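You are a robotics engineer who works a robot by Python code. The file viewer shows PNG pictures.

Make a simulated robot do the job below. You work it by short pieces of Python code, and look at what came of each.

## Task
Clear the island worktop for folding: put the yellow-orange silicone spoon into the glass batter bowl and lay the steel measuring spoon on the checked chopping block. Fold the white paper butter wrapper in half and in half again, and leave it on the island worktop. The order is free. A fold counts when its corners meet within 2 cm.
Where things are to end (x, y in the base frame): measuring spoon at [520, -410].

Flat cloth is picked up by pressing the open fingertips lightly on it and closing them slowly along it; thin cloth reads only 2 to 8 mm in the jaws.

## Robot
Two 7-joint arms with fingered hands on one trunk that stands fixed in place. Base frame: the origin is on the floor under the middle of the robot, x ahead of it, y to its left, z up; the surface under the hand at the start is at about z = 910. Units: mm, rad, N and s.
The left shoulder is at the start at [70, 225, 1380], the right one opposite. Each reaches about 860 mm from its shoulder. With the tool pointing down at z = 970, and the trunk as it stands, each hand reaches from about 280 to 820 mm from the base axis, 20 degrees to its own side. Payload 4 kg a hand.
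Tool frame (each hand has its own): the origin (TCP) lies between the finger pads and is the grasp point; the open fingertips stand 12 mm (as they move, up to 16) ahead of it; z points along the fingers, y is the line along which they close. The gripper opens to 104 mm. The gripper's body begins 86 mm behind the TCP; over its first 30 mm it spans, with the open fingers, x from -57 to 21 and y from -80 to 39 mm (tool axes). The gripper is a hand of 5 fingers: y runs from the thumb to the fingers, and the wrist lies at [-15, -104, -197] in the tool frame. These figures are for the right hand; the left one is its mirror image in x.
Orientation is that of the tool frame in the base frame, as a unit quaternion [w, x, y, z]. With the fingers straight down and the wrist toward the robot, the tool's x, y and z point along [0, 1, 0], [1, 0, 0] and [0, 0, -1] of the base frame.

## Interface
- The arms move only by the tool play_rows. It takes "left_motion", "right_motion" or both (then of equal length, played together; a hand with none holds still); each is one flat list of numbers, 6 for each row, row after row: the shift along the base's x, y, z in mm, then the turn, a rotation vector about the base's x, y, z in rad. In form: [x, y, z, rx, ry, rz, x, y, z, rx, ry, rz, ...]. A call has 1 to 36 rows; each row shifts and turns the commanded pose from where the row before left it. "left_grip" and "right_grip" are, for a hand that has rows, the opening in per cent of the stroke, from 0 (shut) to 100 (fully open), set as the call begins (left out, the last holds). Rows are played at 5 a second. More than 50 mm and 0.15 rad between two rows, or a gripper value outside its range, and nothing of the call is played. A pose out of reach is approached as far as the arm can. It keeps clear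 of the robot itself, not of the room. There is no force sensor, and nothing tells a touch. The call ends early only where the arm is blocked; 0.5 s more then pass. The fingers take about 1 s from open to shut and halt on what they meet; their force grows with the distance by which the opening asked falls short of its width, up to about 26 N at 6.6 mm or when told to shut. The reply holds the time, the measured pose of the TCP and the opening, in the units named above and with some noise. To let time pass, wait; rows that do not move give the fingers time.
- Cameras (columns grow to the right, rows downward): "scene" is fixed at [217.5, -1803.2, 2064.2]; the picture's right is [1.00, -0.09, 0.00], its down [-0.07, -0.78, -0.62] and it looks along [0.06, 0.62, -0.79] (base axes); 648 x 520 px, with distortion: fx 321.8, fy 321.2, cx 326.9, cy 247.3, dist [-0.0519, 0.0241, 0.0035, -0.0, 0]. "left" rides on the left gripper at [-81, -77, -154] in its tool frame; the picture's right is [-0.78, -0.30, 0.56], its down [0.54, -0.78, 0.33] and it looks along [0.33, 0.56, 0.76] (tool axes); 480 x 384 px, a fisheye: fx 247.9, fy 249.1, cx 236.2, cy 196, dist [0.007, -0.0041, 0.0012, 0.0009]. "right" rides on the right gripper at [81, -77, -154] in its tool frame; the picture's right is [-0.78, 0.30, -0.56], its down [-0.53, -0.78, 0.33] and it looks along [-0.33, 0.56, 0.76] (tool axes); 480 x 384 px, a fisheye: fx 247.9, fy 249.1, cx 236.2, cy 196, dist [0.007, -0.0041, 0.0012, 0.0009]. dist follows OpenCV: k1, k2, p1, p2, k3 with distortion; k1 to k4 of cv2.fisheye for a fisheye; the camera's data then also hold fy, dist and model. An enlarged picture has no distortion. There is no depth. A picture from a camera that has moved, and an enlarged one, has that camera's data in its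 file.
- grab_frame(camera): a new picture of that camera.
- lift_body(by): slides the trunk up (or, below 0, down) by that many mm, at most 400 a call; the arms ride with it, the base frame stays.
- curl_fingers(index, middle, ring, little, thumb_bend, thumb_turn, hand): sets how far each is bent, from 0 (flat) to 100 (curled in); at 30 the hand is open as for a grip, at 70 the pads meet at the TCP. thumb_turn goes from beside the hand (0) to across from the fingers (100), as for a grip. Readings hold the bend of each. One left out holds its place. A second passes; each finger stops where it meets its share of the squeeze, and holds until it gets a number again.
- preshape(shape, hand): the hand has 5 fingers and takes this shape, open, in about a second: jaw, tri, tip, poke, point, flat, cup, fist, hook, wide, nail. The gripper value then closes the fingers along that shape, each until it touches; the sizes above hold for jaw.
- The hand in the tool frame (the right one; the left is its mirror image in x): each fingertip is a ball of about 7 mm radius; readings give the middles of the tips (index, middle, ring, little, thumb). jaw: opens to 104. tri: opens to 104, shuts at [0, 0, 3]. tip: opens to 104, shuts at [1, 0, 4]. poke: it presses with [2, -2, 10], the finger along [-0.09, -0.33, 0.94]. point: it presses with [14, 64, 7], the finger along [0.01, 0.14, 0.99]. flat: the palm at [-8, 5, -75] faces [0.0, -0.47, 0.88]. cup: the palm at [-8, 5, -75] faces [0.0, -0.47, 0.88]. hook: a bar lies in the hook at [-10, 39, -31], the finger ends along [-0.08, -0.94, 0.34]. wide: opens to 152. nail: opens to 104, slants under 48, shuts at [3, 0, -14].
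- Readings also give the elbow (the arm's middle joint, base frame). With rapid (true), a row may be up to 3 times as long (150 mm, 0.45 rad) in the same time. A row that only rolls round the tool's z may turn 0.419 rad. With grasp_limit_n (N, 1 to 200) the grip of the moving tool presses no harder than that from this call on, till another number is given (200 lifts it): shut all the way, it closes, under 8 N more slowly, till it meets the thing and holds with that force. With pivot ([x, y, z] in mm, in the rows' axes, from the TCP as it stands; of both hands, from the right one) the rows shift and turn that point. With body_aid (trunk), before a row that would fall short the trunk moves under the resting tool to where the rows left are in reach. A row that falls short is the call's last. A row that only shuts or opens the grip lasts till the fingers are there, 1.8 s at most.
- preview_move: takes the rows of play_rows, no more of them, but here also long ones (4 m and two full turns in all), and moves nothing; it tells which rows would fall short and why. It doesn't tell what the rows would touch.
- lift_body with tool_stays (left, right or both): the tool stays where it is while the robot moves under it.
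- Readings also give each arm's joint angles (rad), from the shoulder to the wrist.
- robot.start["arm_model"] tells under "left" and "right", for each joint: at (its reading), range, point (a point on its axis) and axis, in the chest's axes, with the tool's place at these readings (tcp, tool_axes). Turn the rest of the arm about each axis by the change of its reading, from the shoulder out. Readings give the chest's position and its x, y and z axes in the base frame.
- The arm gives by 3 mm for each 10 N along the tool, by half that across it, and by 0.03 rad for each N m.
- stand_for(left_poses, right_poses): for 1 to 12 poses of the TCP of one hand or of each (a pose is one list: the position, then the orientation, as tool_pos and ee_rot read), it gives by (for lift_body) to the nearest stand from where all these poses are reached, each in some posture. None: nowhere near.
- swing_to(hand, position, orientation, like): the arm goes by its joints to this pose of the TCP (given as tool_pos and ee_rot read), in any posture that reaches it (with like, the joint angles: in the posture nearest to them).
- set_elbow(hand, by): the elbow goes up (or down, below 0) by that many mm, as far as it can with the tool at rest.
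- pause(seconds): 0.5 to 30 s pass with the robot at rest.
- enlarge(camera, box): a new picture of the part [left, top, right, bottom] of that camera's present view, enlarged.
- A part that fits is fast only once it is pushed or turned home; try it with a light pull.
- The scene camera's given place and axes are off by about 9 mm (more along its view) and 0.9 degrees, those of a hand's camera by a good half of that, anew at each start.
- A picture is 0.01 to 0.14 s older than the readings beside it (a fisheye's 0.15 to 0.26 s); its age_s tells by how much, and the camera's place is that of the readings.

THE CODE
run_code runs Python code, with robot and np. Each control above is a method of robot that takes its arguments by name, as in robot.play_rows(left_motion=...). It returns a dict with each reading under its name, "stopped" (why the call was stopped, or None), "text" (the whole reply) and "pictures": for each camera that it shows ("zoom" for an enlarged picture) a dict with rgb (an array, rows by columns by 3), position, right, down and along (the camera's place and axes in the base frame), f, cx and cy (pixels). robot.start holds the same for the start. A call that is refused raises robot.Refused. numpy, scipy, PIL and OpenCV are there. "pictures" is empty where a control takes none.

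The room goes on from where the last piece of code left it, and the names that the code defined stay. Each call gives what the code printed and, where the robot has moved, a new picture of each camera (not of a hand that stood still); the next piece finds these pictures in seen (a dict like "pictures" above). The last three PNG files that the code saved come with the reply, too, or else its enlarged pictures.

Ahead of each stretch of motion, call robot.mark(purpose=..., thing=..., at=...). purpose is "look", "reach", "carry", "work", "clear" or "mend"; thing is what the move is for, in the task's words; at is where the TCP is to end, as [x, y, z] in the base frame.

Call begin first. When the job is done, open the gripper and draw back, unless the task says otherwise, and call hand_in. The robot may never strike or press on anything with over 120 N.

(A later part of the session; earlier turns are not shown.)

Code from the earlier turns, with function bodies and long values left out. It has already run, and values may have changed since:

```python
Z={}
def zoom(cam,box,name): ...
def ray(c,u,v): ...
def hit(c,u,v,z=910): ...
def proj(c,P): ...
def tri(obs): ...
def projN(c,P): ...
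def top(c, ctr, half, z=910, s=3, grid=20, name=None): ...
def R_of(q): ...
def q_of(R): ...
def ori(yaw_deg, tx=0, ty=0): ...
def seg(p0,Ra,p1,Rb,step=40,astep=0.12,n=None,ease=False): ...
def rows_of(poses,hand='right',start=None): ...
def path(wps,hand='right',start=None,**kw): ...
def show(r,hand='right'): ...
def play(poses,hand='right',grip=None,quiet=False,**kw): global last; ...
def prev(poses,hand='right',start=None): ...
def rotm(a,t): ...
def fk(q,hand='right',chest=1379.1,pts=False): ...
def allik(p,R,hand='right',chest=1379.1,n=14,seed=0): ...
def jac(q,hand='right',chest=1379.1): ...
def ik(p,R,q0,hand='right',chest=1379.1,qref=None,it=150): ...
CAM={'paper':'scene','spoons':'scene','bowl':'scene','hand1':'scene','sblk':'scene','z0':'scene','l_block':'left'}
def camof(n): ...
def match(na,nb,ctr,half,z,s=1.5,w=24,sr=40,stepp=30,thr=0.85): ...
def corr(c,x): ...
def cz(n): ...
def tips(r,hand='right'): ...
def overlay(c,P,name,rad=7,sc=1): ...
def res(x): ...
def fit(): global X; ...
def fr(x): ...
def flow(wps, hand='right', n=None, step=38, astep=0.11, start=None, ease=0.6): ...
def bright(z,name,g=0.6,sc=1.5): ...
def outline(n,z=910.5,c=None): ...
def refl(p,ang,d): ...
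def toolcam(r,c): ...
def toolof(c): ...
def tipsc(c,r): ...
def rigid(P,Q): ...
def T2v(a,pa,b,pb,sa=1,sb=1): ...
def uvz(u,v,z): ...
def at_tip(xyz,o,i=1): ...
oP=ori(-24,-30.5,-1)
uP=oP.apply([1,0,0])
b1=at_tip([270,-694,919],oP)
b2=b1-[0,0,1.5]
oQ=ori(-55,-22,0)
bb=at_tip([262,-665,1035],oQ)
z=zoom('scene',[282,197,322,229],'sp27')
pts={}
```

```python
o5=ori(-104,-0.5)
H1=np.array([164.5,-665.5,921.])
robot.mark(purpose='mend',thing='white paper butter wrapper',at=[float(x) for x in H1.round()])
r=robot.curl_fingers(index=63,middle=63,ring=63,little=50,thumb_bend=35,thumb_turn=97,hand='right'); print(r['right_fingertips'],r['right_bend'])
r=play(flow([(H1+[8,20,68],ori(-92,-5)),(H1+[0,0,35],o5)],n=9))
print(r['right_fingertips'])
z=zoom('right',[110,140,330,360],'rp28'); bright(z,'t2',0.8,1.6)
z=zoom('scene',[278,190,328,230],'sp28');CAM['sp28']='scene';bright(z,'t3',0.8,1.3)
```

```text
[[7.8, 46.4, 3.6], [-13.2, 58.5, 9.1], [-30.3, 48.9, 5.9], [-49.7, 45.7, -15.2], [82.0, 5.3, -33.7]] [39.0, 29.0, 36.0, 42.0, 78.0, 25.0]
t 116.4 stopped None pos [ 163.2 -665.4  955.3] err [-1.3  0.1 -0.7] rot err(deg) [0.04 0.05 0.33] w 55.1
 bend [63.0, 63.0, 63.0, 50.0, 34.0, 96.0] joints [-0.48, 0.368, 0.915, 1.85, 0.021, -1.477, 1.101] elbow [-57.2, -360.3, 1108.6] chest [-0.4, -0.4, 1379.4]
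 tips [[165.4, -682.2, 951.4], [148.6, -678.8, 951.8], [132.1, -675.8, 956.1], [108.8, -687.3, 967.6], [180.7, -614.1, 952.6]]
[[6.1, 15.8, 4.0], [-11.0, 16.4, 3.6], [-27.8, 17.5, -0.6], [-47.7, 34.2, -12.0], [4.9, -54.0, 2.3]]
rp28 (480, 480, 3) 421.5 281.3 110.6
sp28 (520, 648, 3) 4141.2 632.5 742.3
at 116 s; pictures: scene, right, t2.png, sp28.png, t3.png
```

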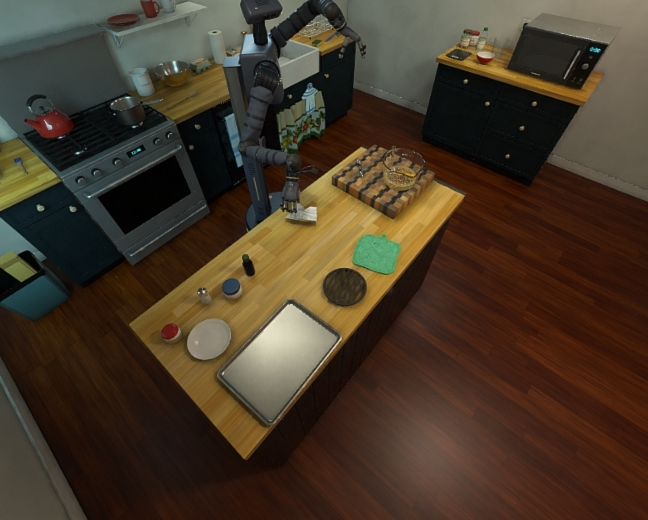

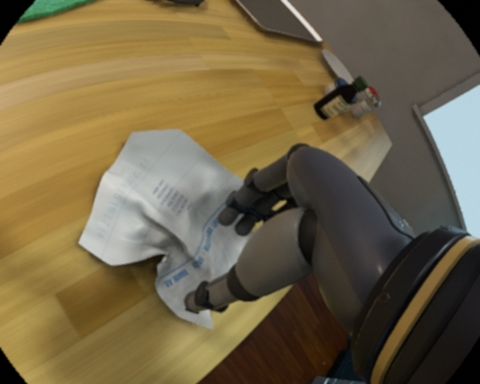

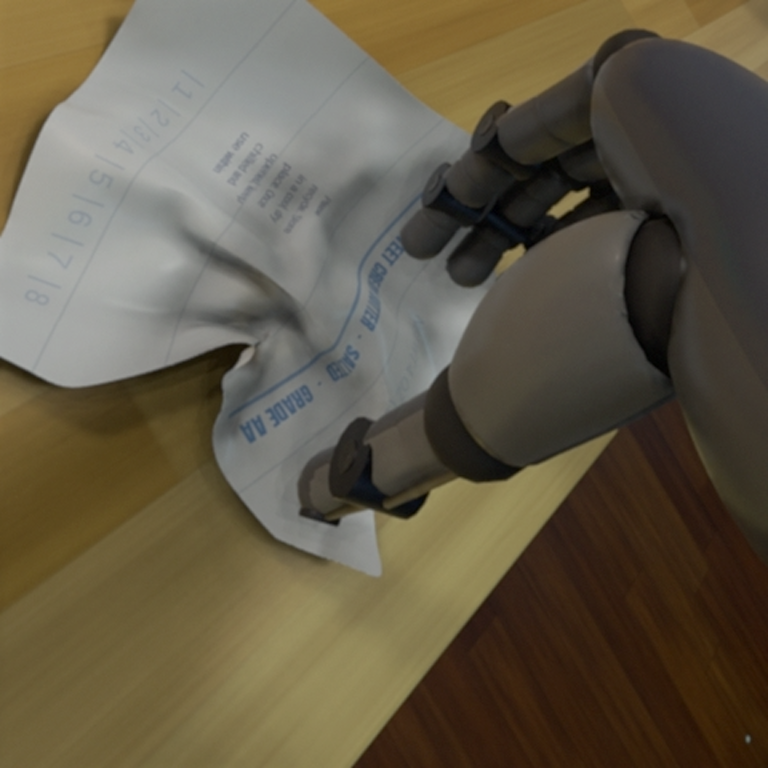

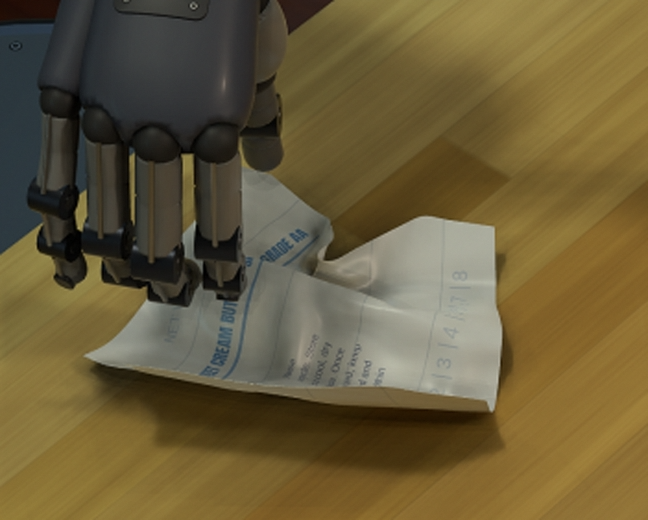

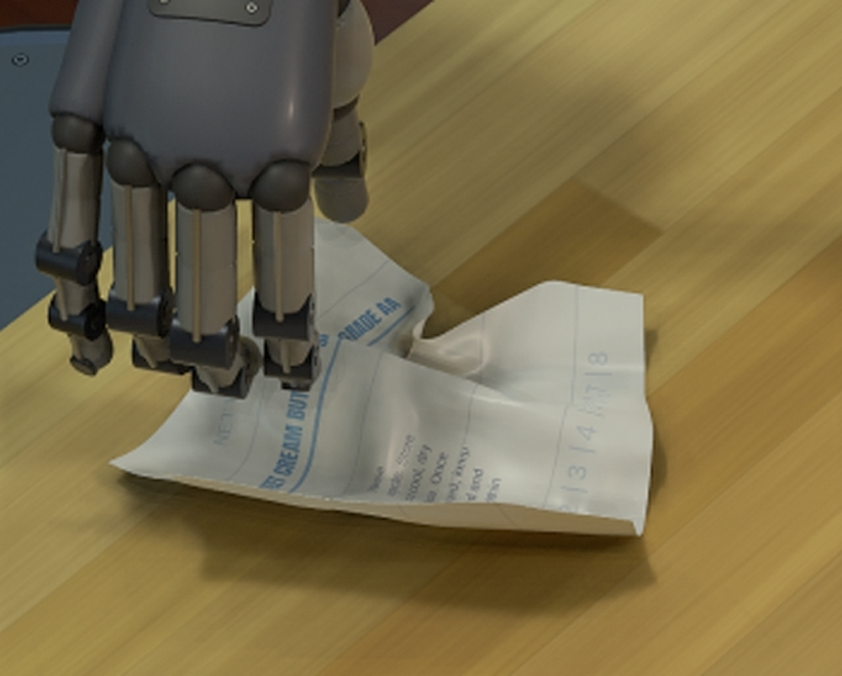

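```python
H1=np.array([165.5,-666.5,920.])
r=play([(H1+[0,0,z],o5) for z in (24,14,7,3,0.5,0)])
z=zoom('right',[110,140,330,360],'rp29'); bright(z,'t1',0.8,1.4)
r=robot.curl_fingers(index=30,middle=30,ring=30,little=30,hand='right'); last=r; show(r)
r=robot.pause(seconds=0.5); last=r; show(r)
z=zoom('right',[110,120,350,360],'rp30'); bright(z,'t2',0.8,1.6)
z=zoom('scene',[274,192,328,235],'sp30');CAM['sp30']='scene';bright(z,'t3',0.8,1.3)
```

```text
t 118.1 stopped None pos [ 165.2 -665.6  921.6] err [-0.3  0.9  1.6] rot err(deg) [-0.18  0.08  0.11] w 54.8
 bend [64.0, 63.0, 63.0, 50.0, 34.0, 96.0] joints [-0.454, 0.342, 0.876, 1.761, -0.028, -1.386, 1.127] elbow [-56.1, -345.9, 1100.2] chest [-0.2, 0.3, 1379.7]
 tips [[167.3, -682.4, 917.8], [150.4, -677.9, 919.7], [134.0, -675.9, 922.4], [110.7, -687.2, 934.0], [182.0, -614.0, 917.7]]
rp29 (480, 480, 3) 421.5 281.3 110.6
t 119.6 stopped None pos [ 165.3 -665.4  921.1] err [-0.2  1.1  1.1] rot err(deg) [-0.4   0.22  0.22] w 88.1
 bend [37.0, 31.0, 30.0, 37.0, 34.0, 95.0] joints [-0.456, 0.34, 0.873, 1.765, -0.031, -1.386, 1.131] elbow [-52.1, -349.8, 1099.1] chest [0.1, -0.2, 1379.6]
 tips [[158.5, -714.6, 916.5], [141.7, -719.6, 918.4], [125.8, -716.0, 922.5], [107.8, -704.5, 939.1], [182.0, -613.7, 917.0]]
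t 120.6 stopped None pos [ 164.8 -665.9  921.7] err [-0.7  0.6  1.7] rot err(deg) [-0.28  0.21  0.22] w 93.3
 bend [33.0, 30.0, 30.0, 37.0, 37.0, 97.0] joints [-0.454, 0.34, 0.873, 1.763, -0.03, -1.386, 1.129] elbow [-52.6, -349.4, 1097.4] chest [0.1, -0.1, 1379.7]
 tips [[157.9, -720.1, 918.9], [140.5, -720.9, 918.3], [125.3, -716.5, 923.0], [108.1, -703.7, 937.7], [182.2, -615.1, 917.7]]
rp30 (480, 480, 3) 382.0 254.9 140.9
sp30 (520, 648, 3) 3844.1 634.5 666.0
at 121 s; pictures: scene, right, t2.png, sp30.png, t3.png
```

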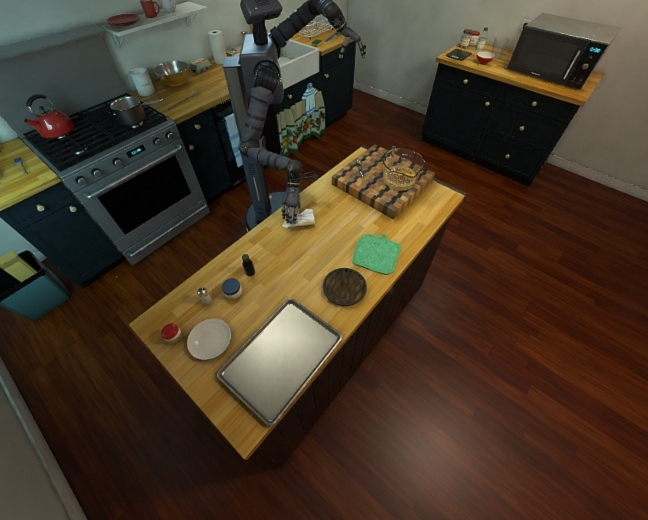

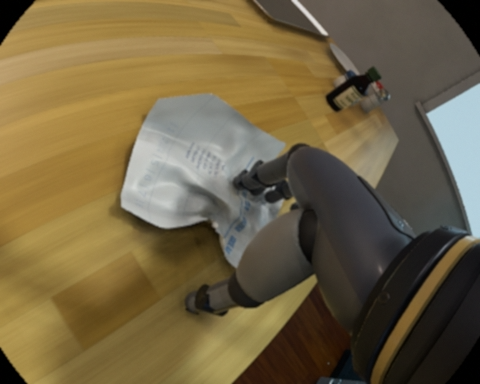

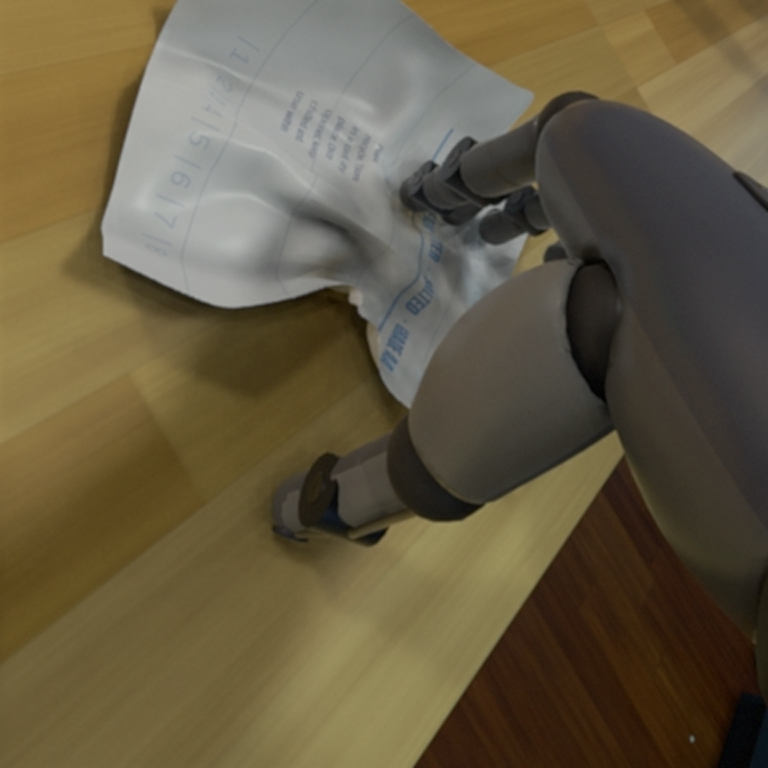

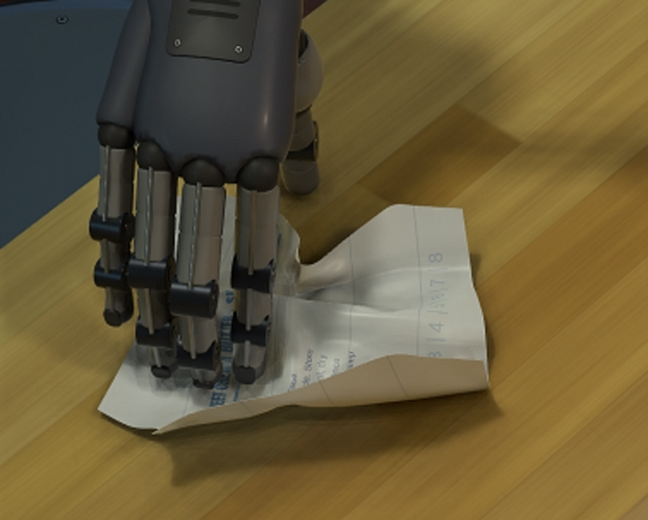

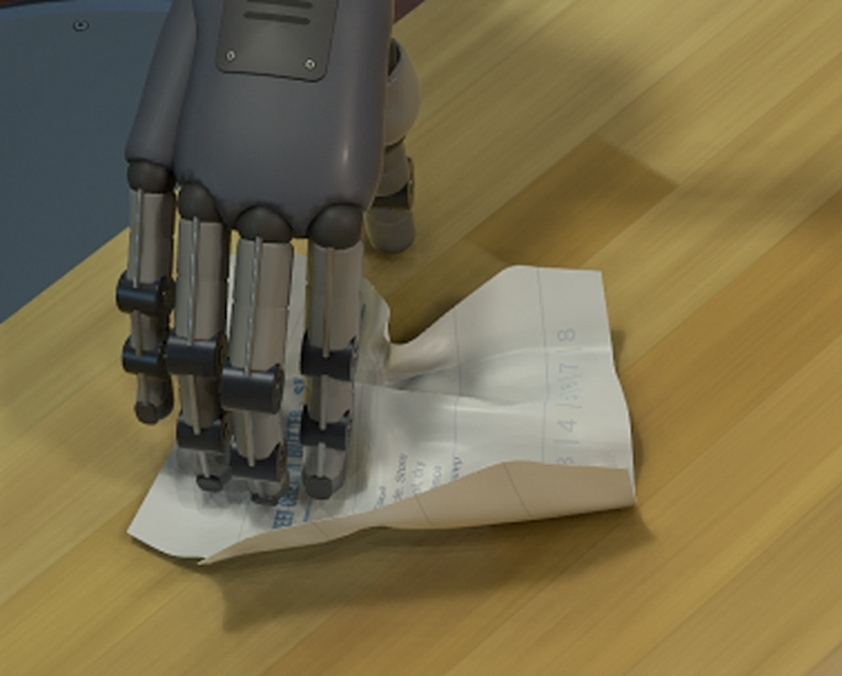

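View /workdir/runs/start0/t1.png

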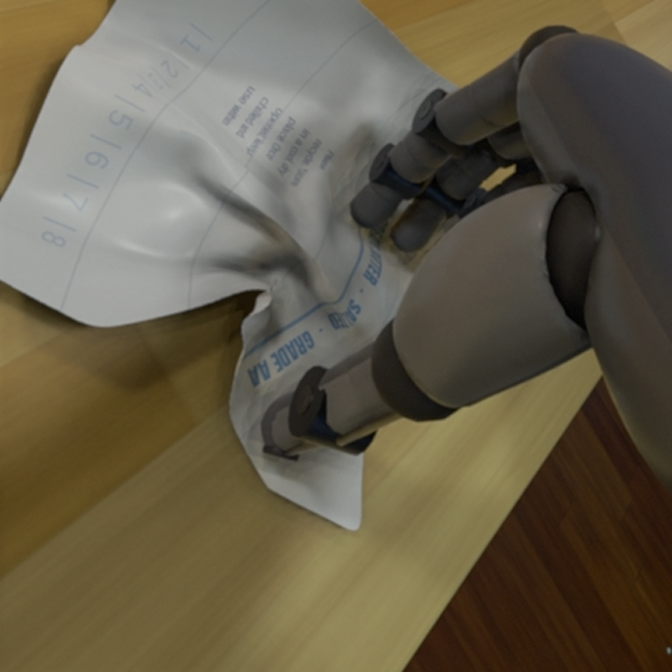

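```python
robot.mark(purpose='mend',thing='white paper butter wrapper',at=[200,-665,1005])
r=play(flow([(H1+[1,6,45],o5),(np.array([205,-650,1010.]),ori(-100))],n=6),quiet=True)
r=robot.preshape(shape='jaw',hand='right'); last=r; show(r)
z=zoom('right',[90,150,290,350],'rp31'); bright(z,'t2',0.8,1.9)
z=zoom('scene',[279,200,321,234],'sp31');CAM['sp31']='scene';bright(z,'t3',0.8,1.5)
```

```text
t 122.9 stopped None pos [ 204.5 -651.  1008.5] err [-0.5 -1.  -1.5] rot err(deg) [-0.34  0.03 -0.1 ] w 99.0
 bend [33.0, 30.0, 30.0, 31.0, 12.0, 97.0] joints [-0.422, 0.445, 0.892, 1.963, 0.049, -1.655, 1.063] elbow [-38.4, -381.8, 1111.0] chest [-0.0, -0.0, 1379.7]
 tips [[201.1, -705.5, 1005.2], [183.8, -707.5, 1004.5], [168.3, -704.1, 1009.2], [151.8, -698.6, 1027.8], [214.9, -592.8, 1007.2]]
rp31 (480, 480, 3) 461.1 362.9 98.3
sp31 (520, 648, 3) 4795.6 726.2 714.0
at 123 s; pictures: scene, right, t2.png, sp31.png, t3.png
```

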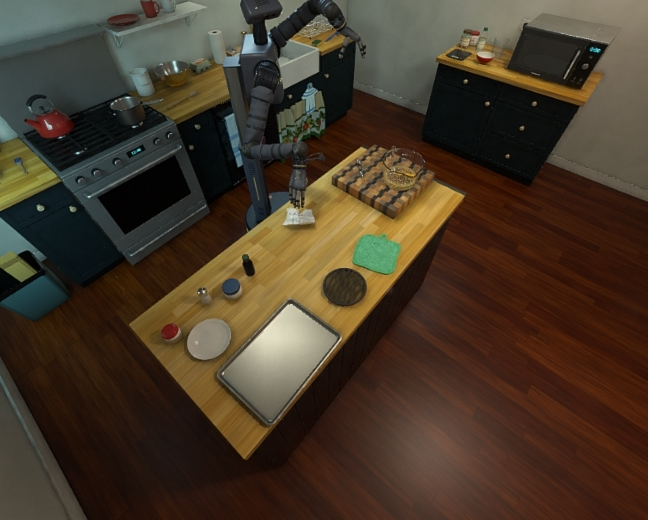

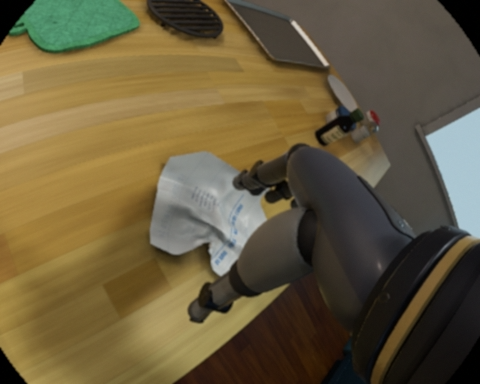

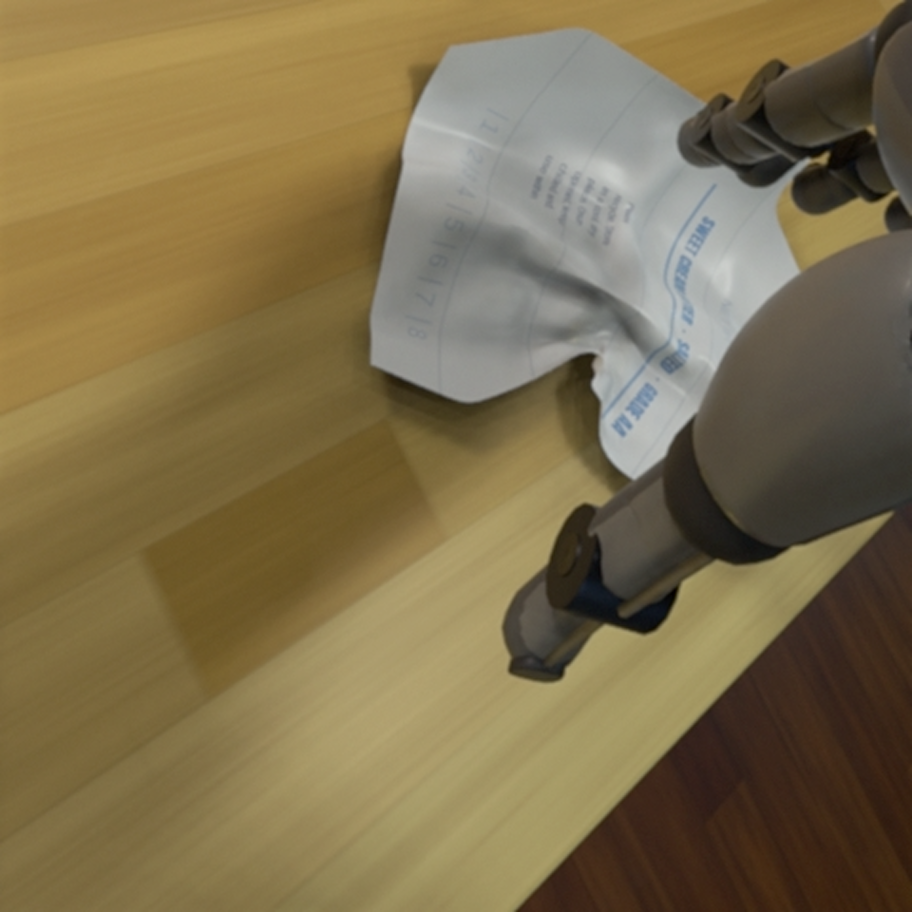

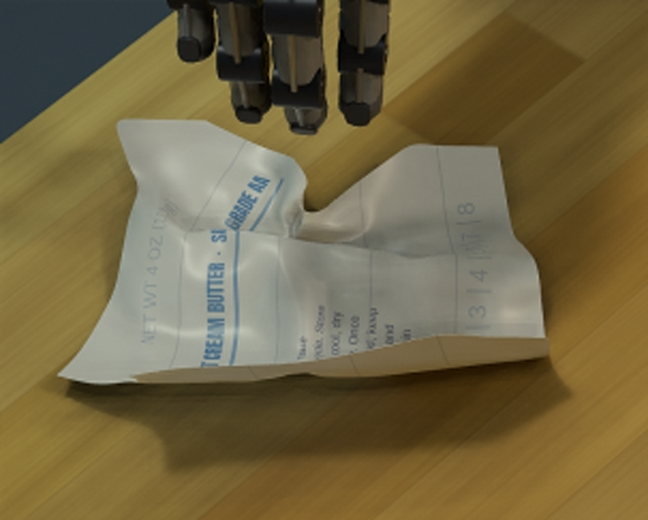

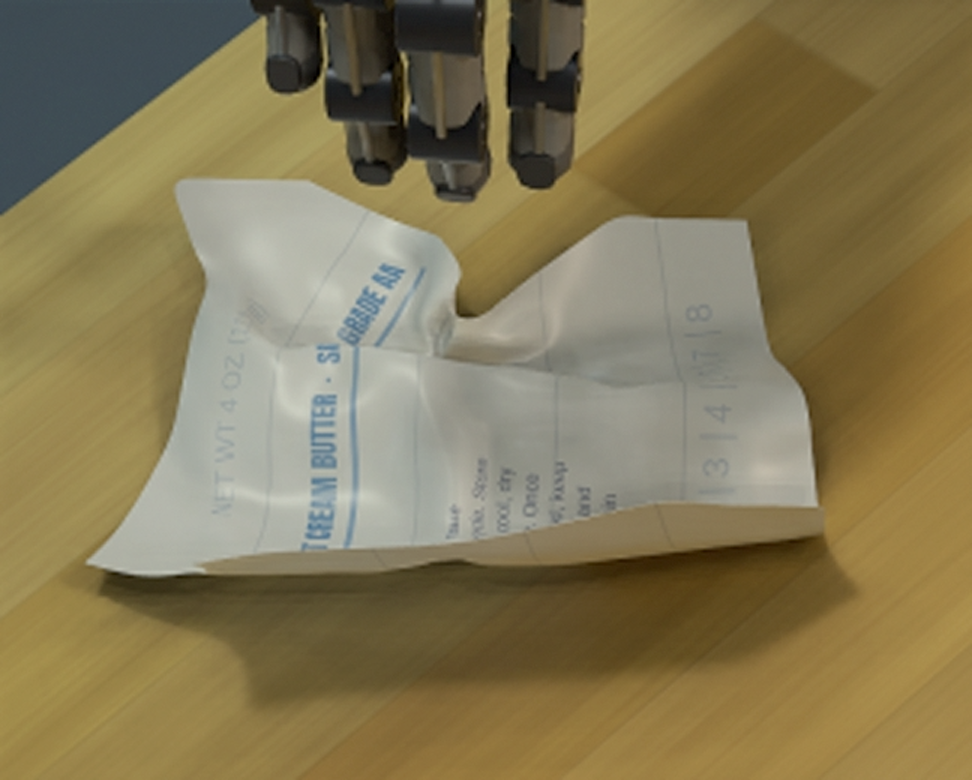

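```python
def tv(a,pa,sa,b,pb,sb): 
    P,e=tri([(cz(a),pa[0]/sa,pa[1]/sa),(cz(b),pb[0]/sb,pb[1]/sb)]); return P,e[0]
pts={}
for k,pa,pb in (('F',(371,364),(747,220)),('E',(470,402),(625,215)),('I',(450,45),(822,510)),('J',(586,29),(660,503)),('ul end',(602,419),(426,267)),('dot1',(683,333),(327,382)),('4',(472,196),(719,412)),('8',(418,333),(700,312)),('3',(477,178),(716,467)),('D',(592,353),(470,318)),('N',(803,275),(87,564)),('ridge+v',(395,208),(803,385))):
    P,e=tv('rp31',pa,1.9,'sp31',pb,1.5);pts[k]=P;print(k,P.round(),e)
zoom('scene',[225,165,345,261],'edge1');CAM['edge1']='scene'
z=zoom('right',[150,260,330,384],'redge'); bright(z,'t1',0.7,1.5)
bright(Z['edge1'],'t2',0.7,1.5)
```

```text
F [ 242. -649.  924.] 0.3
E [ 214. -647.  926.] 1.2
I [ 253. -747.  934.] 0.2
J [ 219. -762.  955.] 0.2
ul end [ 170. -655.  922.] 0.6
dot1 [ 148. -690.  924.] 0.4
4 [ 231. -707.  924.] 1.5
8 [ 230. -665.  912.] 0.5
3 [ 230. -717.  918.] 1.4
D [ 179. -673.  924.] 0.7
N [  95. -734.  919.] 0.2
ridge+v [ 250. -696.  919.] 1.2
edge1 (520, 648, 3) 1721.9 550.5 446.4
redge (480, 480, 3) 501.4 228.4 -76.8
at 123 s; pictures: redge.png, t1.png, t2.png
```

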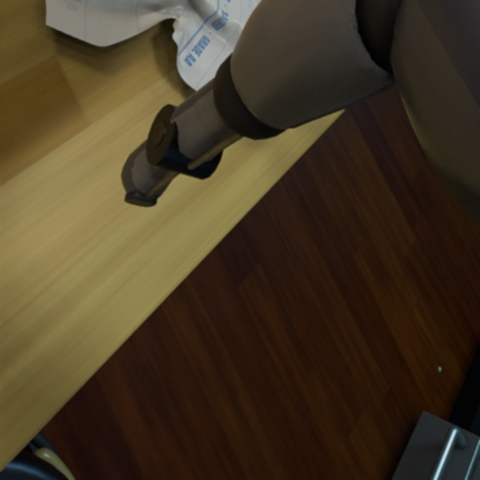

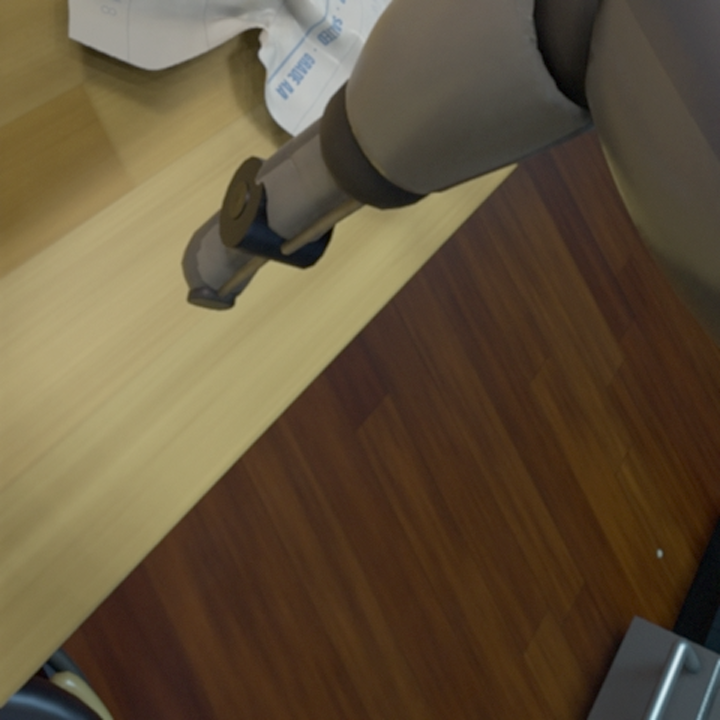

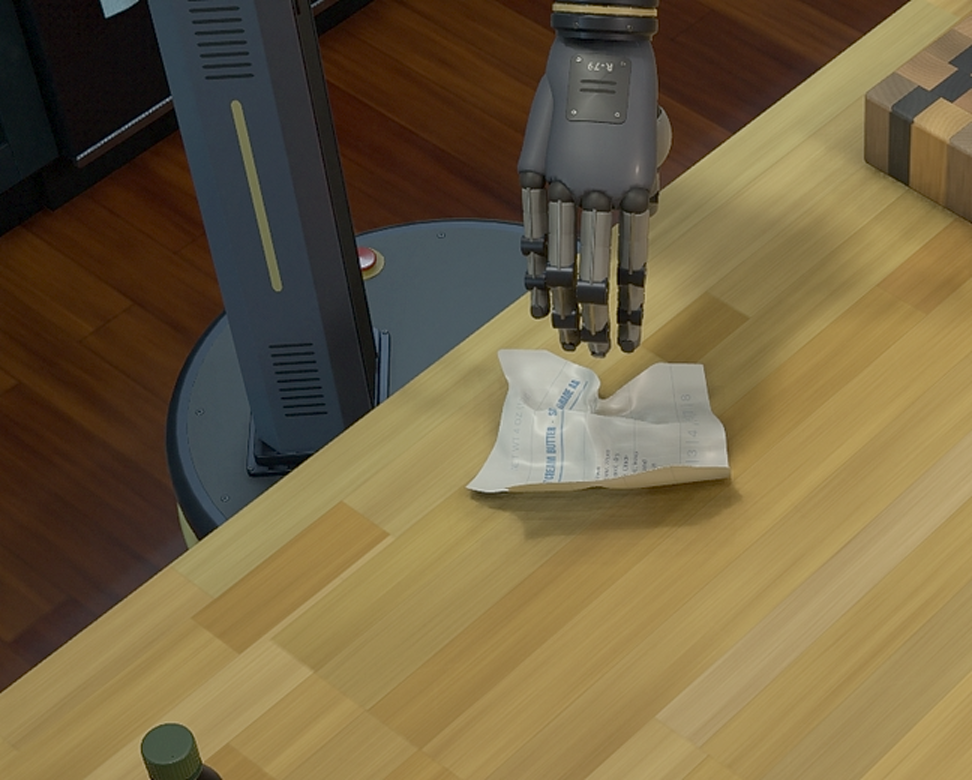

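```python
Ea=[hit(cz('edge1'),u/1.5,v/1.5,909.5)[:2] for u,v in ((0,692),(190,548),(375,407),(528,292),(660,190),(910,0))]
Eb=[hit(cz('redge'),u/1.5,v/1.5,909.5)[:2] for u,v in ((516,166),(330,366),(160,547),(50,661))]
Ec=[hit(cz('rp26'),u/1.7,v/1.7,909.5)[:2] for u,v in ((0,718),(400,747),(816,779))]
print(np.array(Ea),np.array(Eb),np.array(Ec))
pf_=np.polyfit(np.array(Ea)[:,0],np.array(Ea)[:,1],1);ang=np.arctan(pf_[0]);print(np.degrees(ang),pf_)
TE=np.array([np.cos(ang),np.sin(ang),0]);NE=np.array([np.sin(ang),-np.cos(ang),0]);E0=np.array([150,np.polyval(pf_,150),909.5])
for E in (Ea,Eb,Ec): print([round(float((np.r_[e,909.5]-E0)@NE),1) for e in E])
YE=np.degrees(np.arctan2(NE[1],NE[0]));print(YE,E0)
def tnz(t,n,z): return E0+TE*t+NE*n+[0,0,z]
for t in (-60,0,60):
  for tilt,n,z in ((0,5,12),(-45,12,-14),(-45,-15,20),(-65,90,30)):
    q,e=ik(tnz(t,n,z),ori(YE,tilt),last['right_joint angles']);P_=fk(q,pts=True)[2];print(t,tilt,q,round(e,1),P_[3].round(),P_[5].round())
```

```text
[[-169.07 -857.89]
 [ -68.73 -758.79]
 [  38.14 -652.54]
 [ 134.33 -558.38]
 [ 223.79 -468.17]
 [ 411.97 -281.64]] [[  32.55 -657.69]
 [ 117.23 -571.6 ]
 [ 166.64 -521.89]
 [ 190.64 -498.56]] [[ 234.45 -458.07]
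 [ 169.23 -523.51]
 [  22.85 -669.41]]
44.76688612643634 [   0.99 -690.54]
[-0.2, 0.1, -0.1, 0.8, -0.3, -0.2]
[-0.4, -1.9, -2.4, -2.0]
[0.1, 0.6, 1.1]
-45.23311387356366 [ 150.   -541.75  909.5 ]
-60 0 [-1.15  0.36  0.8   1.92  0.72 -0.57  0.37] 0.9 [-202. -355. 1243.] [  27. -524. 1119.]
-60 -45 [-0.75 -0.09  0.91  1.53 -0.13  0.5   0.64] 0.0 [-147. -212. 1130.] [ -45. -452.  961.]
-60 -45 [-0.86 -0.16  0.91  1.68 -0.14  0.47  0.68] 0.0 [-170. -188. 1155.] [ -64. -432.  995.]
-60 -65 [-0.52  0.02  1.02  1.31 -0.07  0.8   0.52] 0.0 [ -84. -248. 1087.] [   3. -500.  928.]
0 0 [-1.09  0.36  0.71  2.05  0.46 -0.69  0.6 ] 0.0 [-193. -353. 1225.] [  69. -482. 1119.]
0 -45 [-0.7  -0.19  0.87  1.65 -0.18  0.41  0.56] 0.0 [-131. -176. 1121.] [  -2. -409.  961.]
0 -45 [-0.8  -0.27  0.86  1.81 -0.18  0.39  0.6 ] 0.0 [-153. -153. 1146.] [ -21. -390.  995.]
0 -65 [-0.47 -0.09  0.98  1.44 -0.1   0.73  0.44] 0.0 [ -69. -212. 1079.] [  46. -458.  928.]
60 0 [-0.97  0.33  0.61  2.15  0.28 -0.85  0.69] 0.0 [-175. -343. 1191.] [ 112. -439. 1119.]
60 -45 [-0.63 -0.3   0.82  1.74 -0.23  0.36  0.48] 0.0 [-108. -141. 1114.] [  40. -367.  961.]
60 -45 [-0.74 -0.37  0.8   1.9  -0.23  0.33  0.51] 0.0 [-131. -118. 1139.] [  21. -348.  995.]
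60 -65 [-0.41 -0.19  0.93  1.53 -0.13  0.68  0.35] 0.0 [ -50. -179. 1074.] [  88. -416.  928.]
at 123 s; pictures: none, as the robot has not moved
```

```python
YW=-95
TH=np.array([0.5,-42.5,2.3])   # thumb tip at 67 % opening
def at_pt(xyz,o,pt): return np.array(xyz,float)-o.apply(pt)
oa=ori(YW,-17); ob=ori(YW,-0.3)
th=np.array([216,-661.5,917.8])
c_up=at_pt(th+[0,0,28],oa,TH); c0=at_pt(th,oa,TH); c1=at_pt(th,ob,TH); print(c0,c1)
robot.mark(purpose='work',thing='white paper butter wrapper',at=[float(x) for x in c1.round()])
r=play(flow([(c_up,oa),(c0,oa)],n=9),grip=67)
print(r['right_fingertips'])
z=zoom('right',[90,120,320,350],'rp32'); bright(z,'t2',0.8,1.6)
z=zoom('scene',[279,195,327,234],'sp32');CAM['sp32']='scene';bright(z,'t3',0.8,1.3)
```

```text
[ 212.02 -701.27  932.43] [ 211.8  -703.78  920.32]
t 125.2 stopped None pos [ 210.1 -700.6  934.7] err [-1.92  0.67  2.27] rot err(deg) [-0.05 -0.27  0.06] w 70.4
 bend [43.0, 43.0, 43.0, 43.0, 43.0, 99.0] joints [-0.445, 0.396, 0.714, 1.71, -0.298, -1.192, 1.253] elbow [-41.1, -362.4, 1102.6] chest [-0.6, 0.9, 1379.4]
 tips [[211.9, -741.5, 942.6], [195.1, -740.4, 942.6], [179.4, -739.6, 946.8], [163.9, -734.6, 960.5], [213.5, -660.4, 919.2]]
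[[5.4, 41.1, 4.3], [-11.5, 41.5, 4.4], [-27.2, 43.3, 0.5], [-43.0, 43.8, -13.8], [-0.2, -43.1, 3.0]]
rp32 (480, 480, 3) 402.0 316.4 145.8
sp32 (520, 648, 3) 4259.2 641.3 696.3
at 125 s; pictures: scene, right, t2.png, sp32.png, t3.png
```

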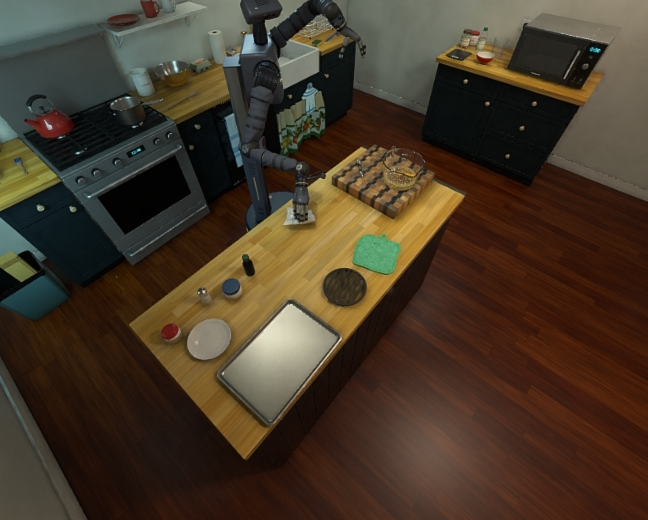

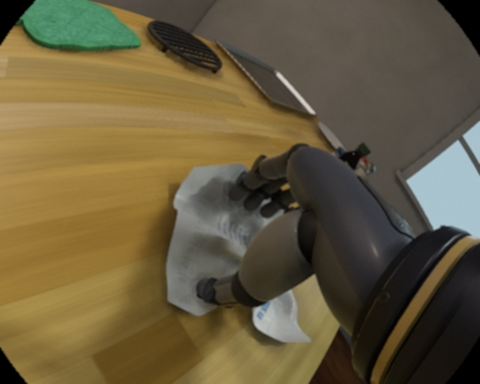

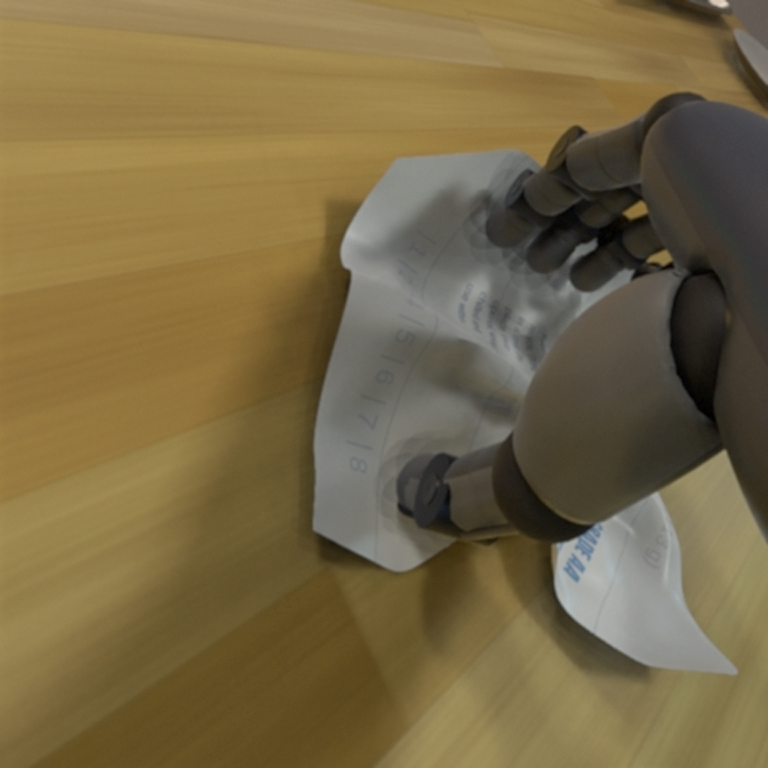

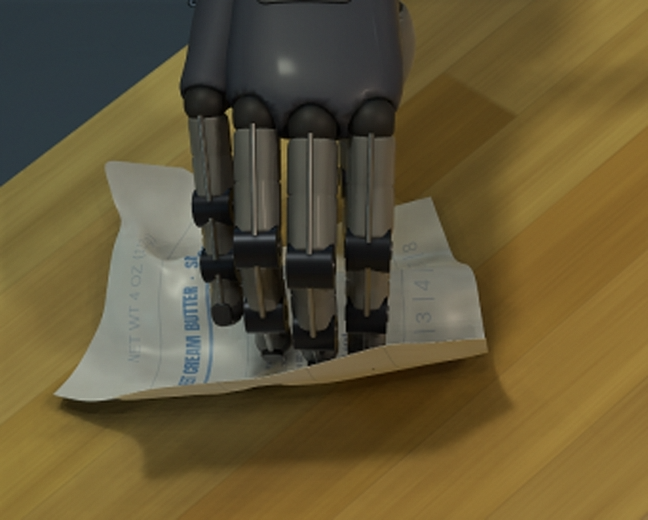

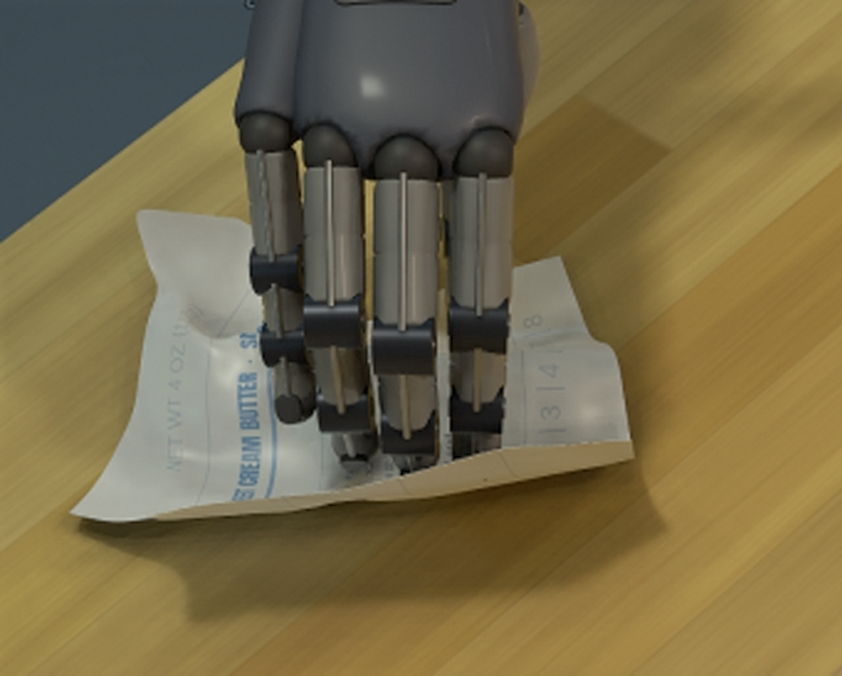

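```python
P=[(at_pt(th,ori(YW,t),TH),ori(YW,t)) for t in (-13.5,-10,-7,-4,-1.5,-0.3)]
r=play(P)
z=zoom('right',[90,120,320,350],'rp33'); bright(z,'t2',0.8,1.6)
z=zoom('scene',[279,195,327,234],'sp33');CAM['sp33']='scene';bright(z,'t3',0.8,1.3)
```

```text
t 127.1 stopped None pos [ 210.3 -703.7  922. ] err [-1.5   0.08  1.68] rot err(deg) [-0.03  0.22  0.07] w 62.1
 bend [46.0, 46.0, 47.0, 47.0, 46.0, 100.0] joints [-0.412, 0.501, 0.806, 1.6, 0.082, -1.286, 1.049] elbow [-30.1, -393.7, 1114.5] chest [-0.3, 0.7, 1379.3]
 tips [[213.0, -741.2, 918.3], [195.5, -741.2, 918.3], [180.1, -737.7, 921.7], [163.8, -738.7, 934.4], [213.8, -667.4, 918.6]]
rp33 (480, 480, 3) 402.0 316.4 145.8
sp33 (520, 648, 3) 4259.2 641.3 696.3
at 128 s; pictures: scene, right, t2.png, sp33.png, t3.png
```

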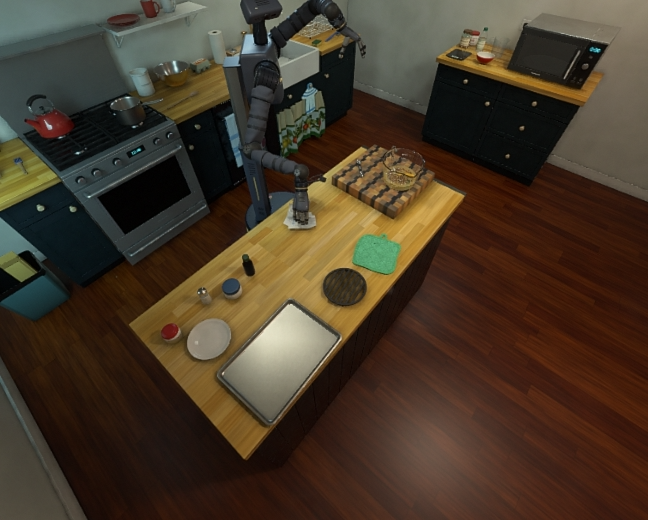

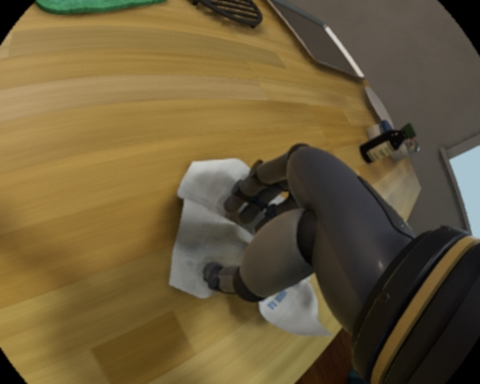

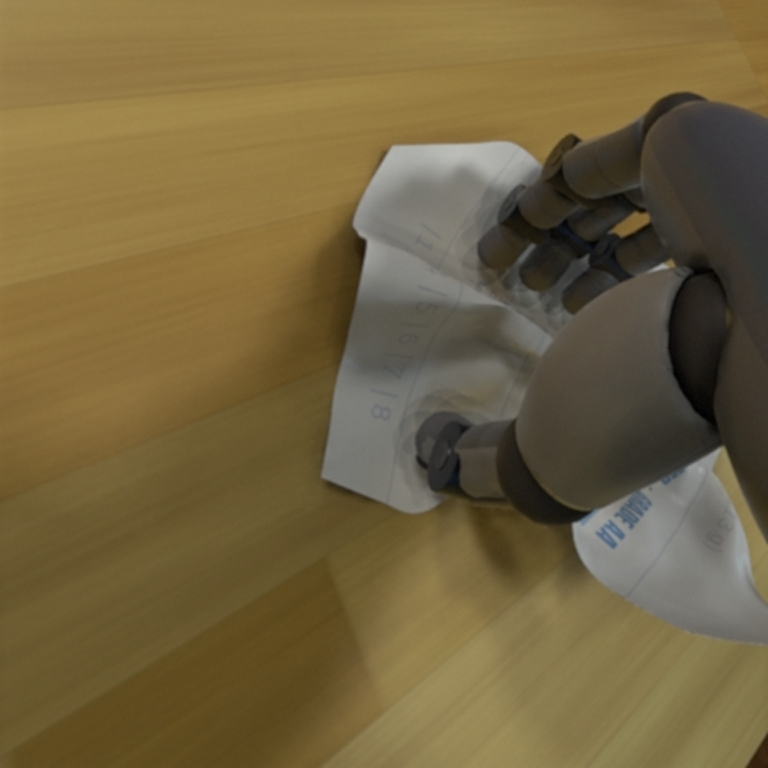

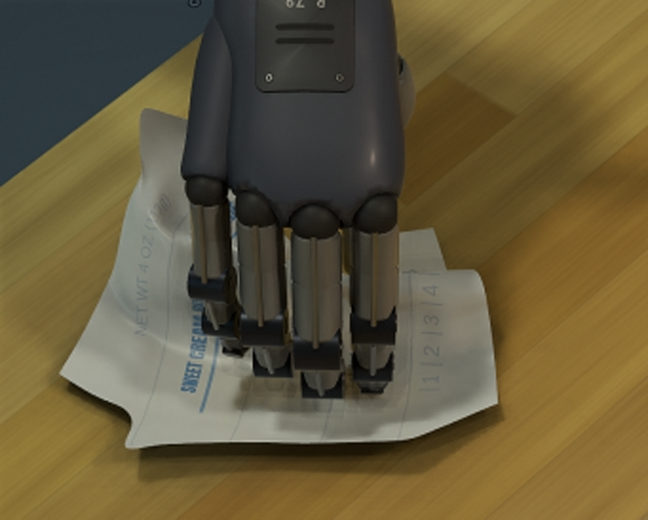

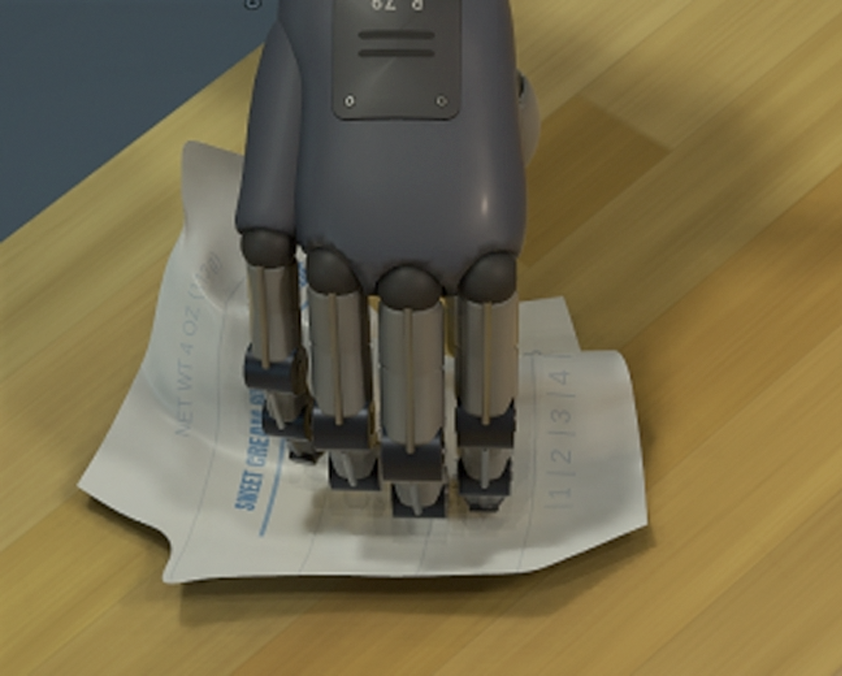

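```python
c2=c1+[0,0,0.4]
r=play([(c2,ob)]*4,grip=38,grasp_limit_n=8)
z=zoom('right',[90,120,320,350],'rp34'); bright(z,'t2',0.8,1.6)
z=zoom('scene',[279,195,327,234],'sp34');CAM['sp34']='scene';bright(z,'t3',0.8,1.3)
```

```text
t 129.5 stopped None pos [ 211.5 -704.2  922.8] err [-0.3  -0.42  2.08] rot err(deg) [-0.03  0.22  0.07] w 30.3
 bend [58.0, 59.0, 63.0, 63.0, 58.0, 100.0] joints [-0.412, 0.499, 0.806, 1.6, 0.079, -1.285, 1.051] elbow [-30.1, -393.7, 1114.5] chest [-0.2, -0.6, 1379.8]
 tips [[214.4, -726.5, 918.9], [198.4, -724.1, 919.1], [182.8, -719.2, 923.6], [168.0, -718.7, 935.3], [213.1, -682.1, 920.1]]
rp34 (480, 480, 3) 402.0 316.4 145.8
sp34 (520, 648, 3) 4259.2 641.3 696.3
at 129 s; pictures: scene, right, t2.png, sp34.png, t3.png
```

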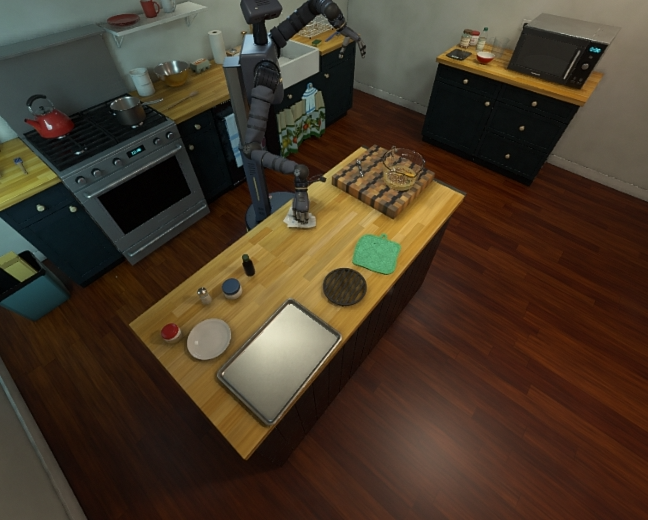

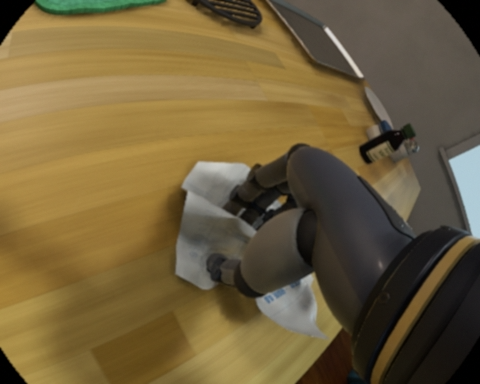

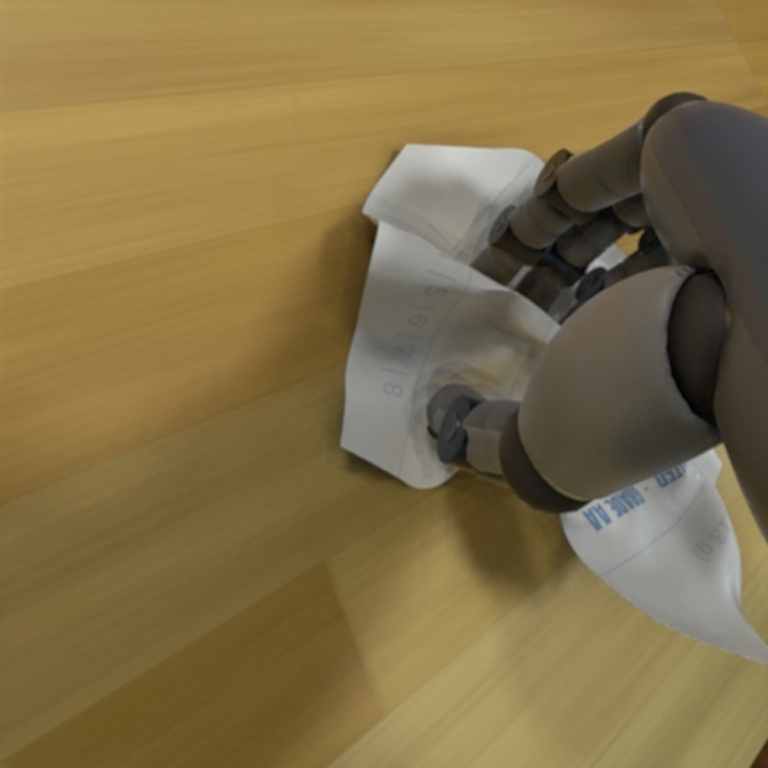

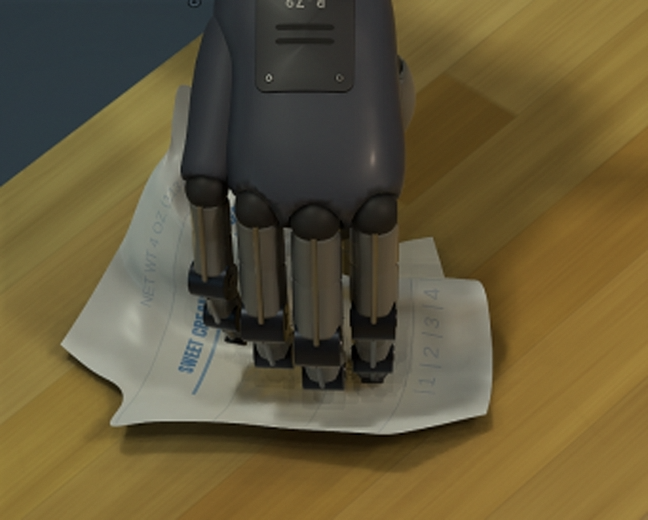

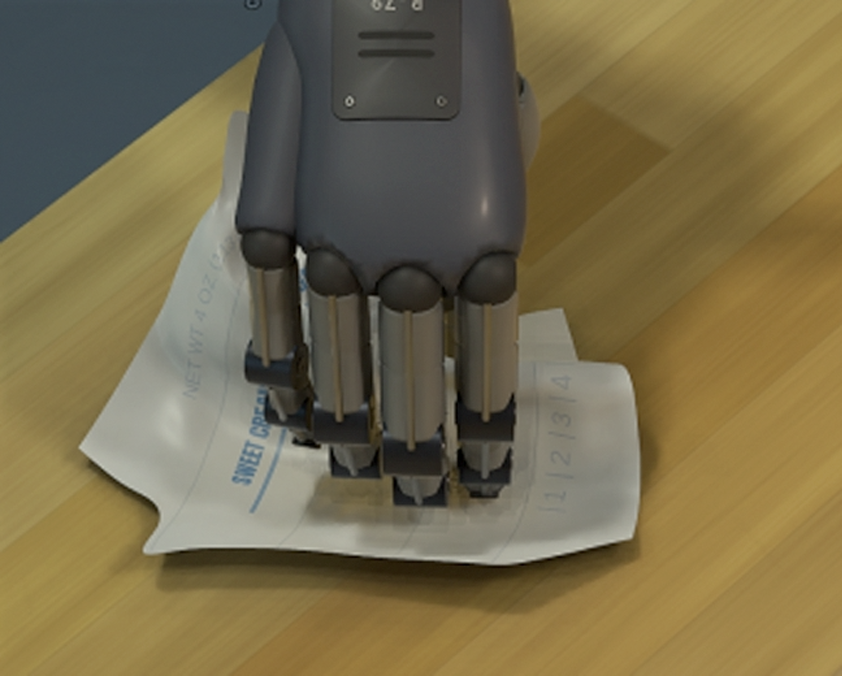

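```python
for a,b,lst in (('rp33','sp33',(('F',(322,478),(563,297)),('I',(392,145),(647,525)),('J',(513,142),(530,572)),('ridge',(366,238),(622,353)),('1',(428,238),(560,493)))),('rp34','sp34',(('F',(341,446),(563,309)),('I',(407,144),(634,540)),('J',(528,149),(505,564)),('ridge',(380,222),(628,367)),('1',(430,236),(553,497))))):
    for k,pa,pb in lst:
        P,e=tv(a,pa,1.6,b,pb,1.3);print(a,k,P.round(),e)
z=zoom('right',[230,250,350,370],'rp35'); bright(z,'t2',0.8,1.4)
print(tri([(cz('rp35'),*proj(Z['rp35'],np.array(Z['rp35']['position'])+100*ray(seen['right'],322,337))),(cz('sp34'),235/1.3,112/1.3)]))
z=zoom('right',[165,150,275,260],'rp36'); bright(z,'t1',0.7,1.6)
z=zoom('left',[300,250,480,384],'lp'); CAM['lp']='left'
```

```text
rp33 F [ 239. -656.  912.] 0.0
rp33 I [ 257. -751.  917.] 0.1
rp33 J [ 223. -773.  925.] 1.0
rp33 ridge [ 256. -706.  939.] 2.4
rp33 1 [ 234. -732.  911.] 0.1
rp34 F [ 239. -664.  916.] 0.4
rp34 I [ 253. -756.  917.] 0.4
rp34 J [ 217. -773.  928.] 0.4
rp34 ridge [ 256. -713.  940.] 0.7
rp34 1 [ 232. -734.  911.] 0.6
rp35 (480, 480, 3) 686.6 42.8 -151.4
(array([ 151.53, -641.55,  977.7 ]), array([1.7, 1.7]))
rp36 (480, 480, 3) 1036.1 312.6 199.4
lp (480, 480, 3) 250.1 -56.6 -56.6
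at 129 s; pictures: rp36.png, t1.png, lp.png
```

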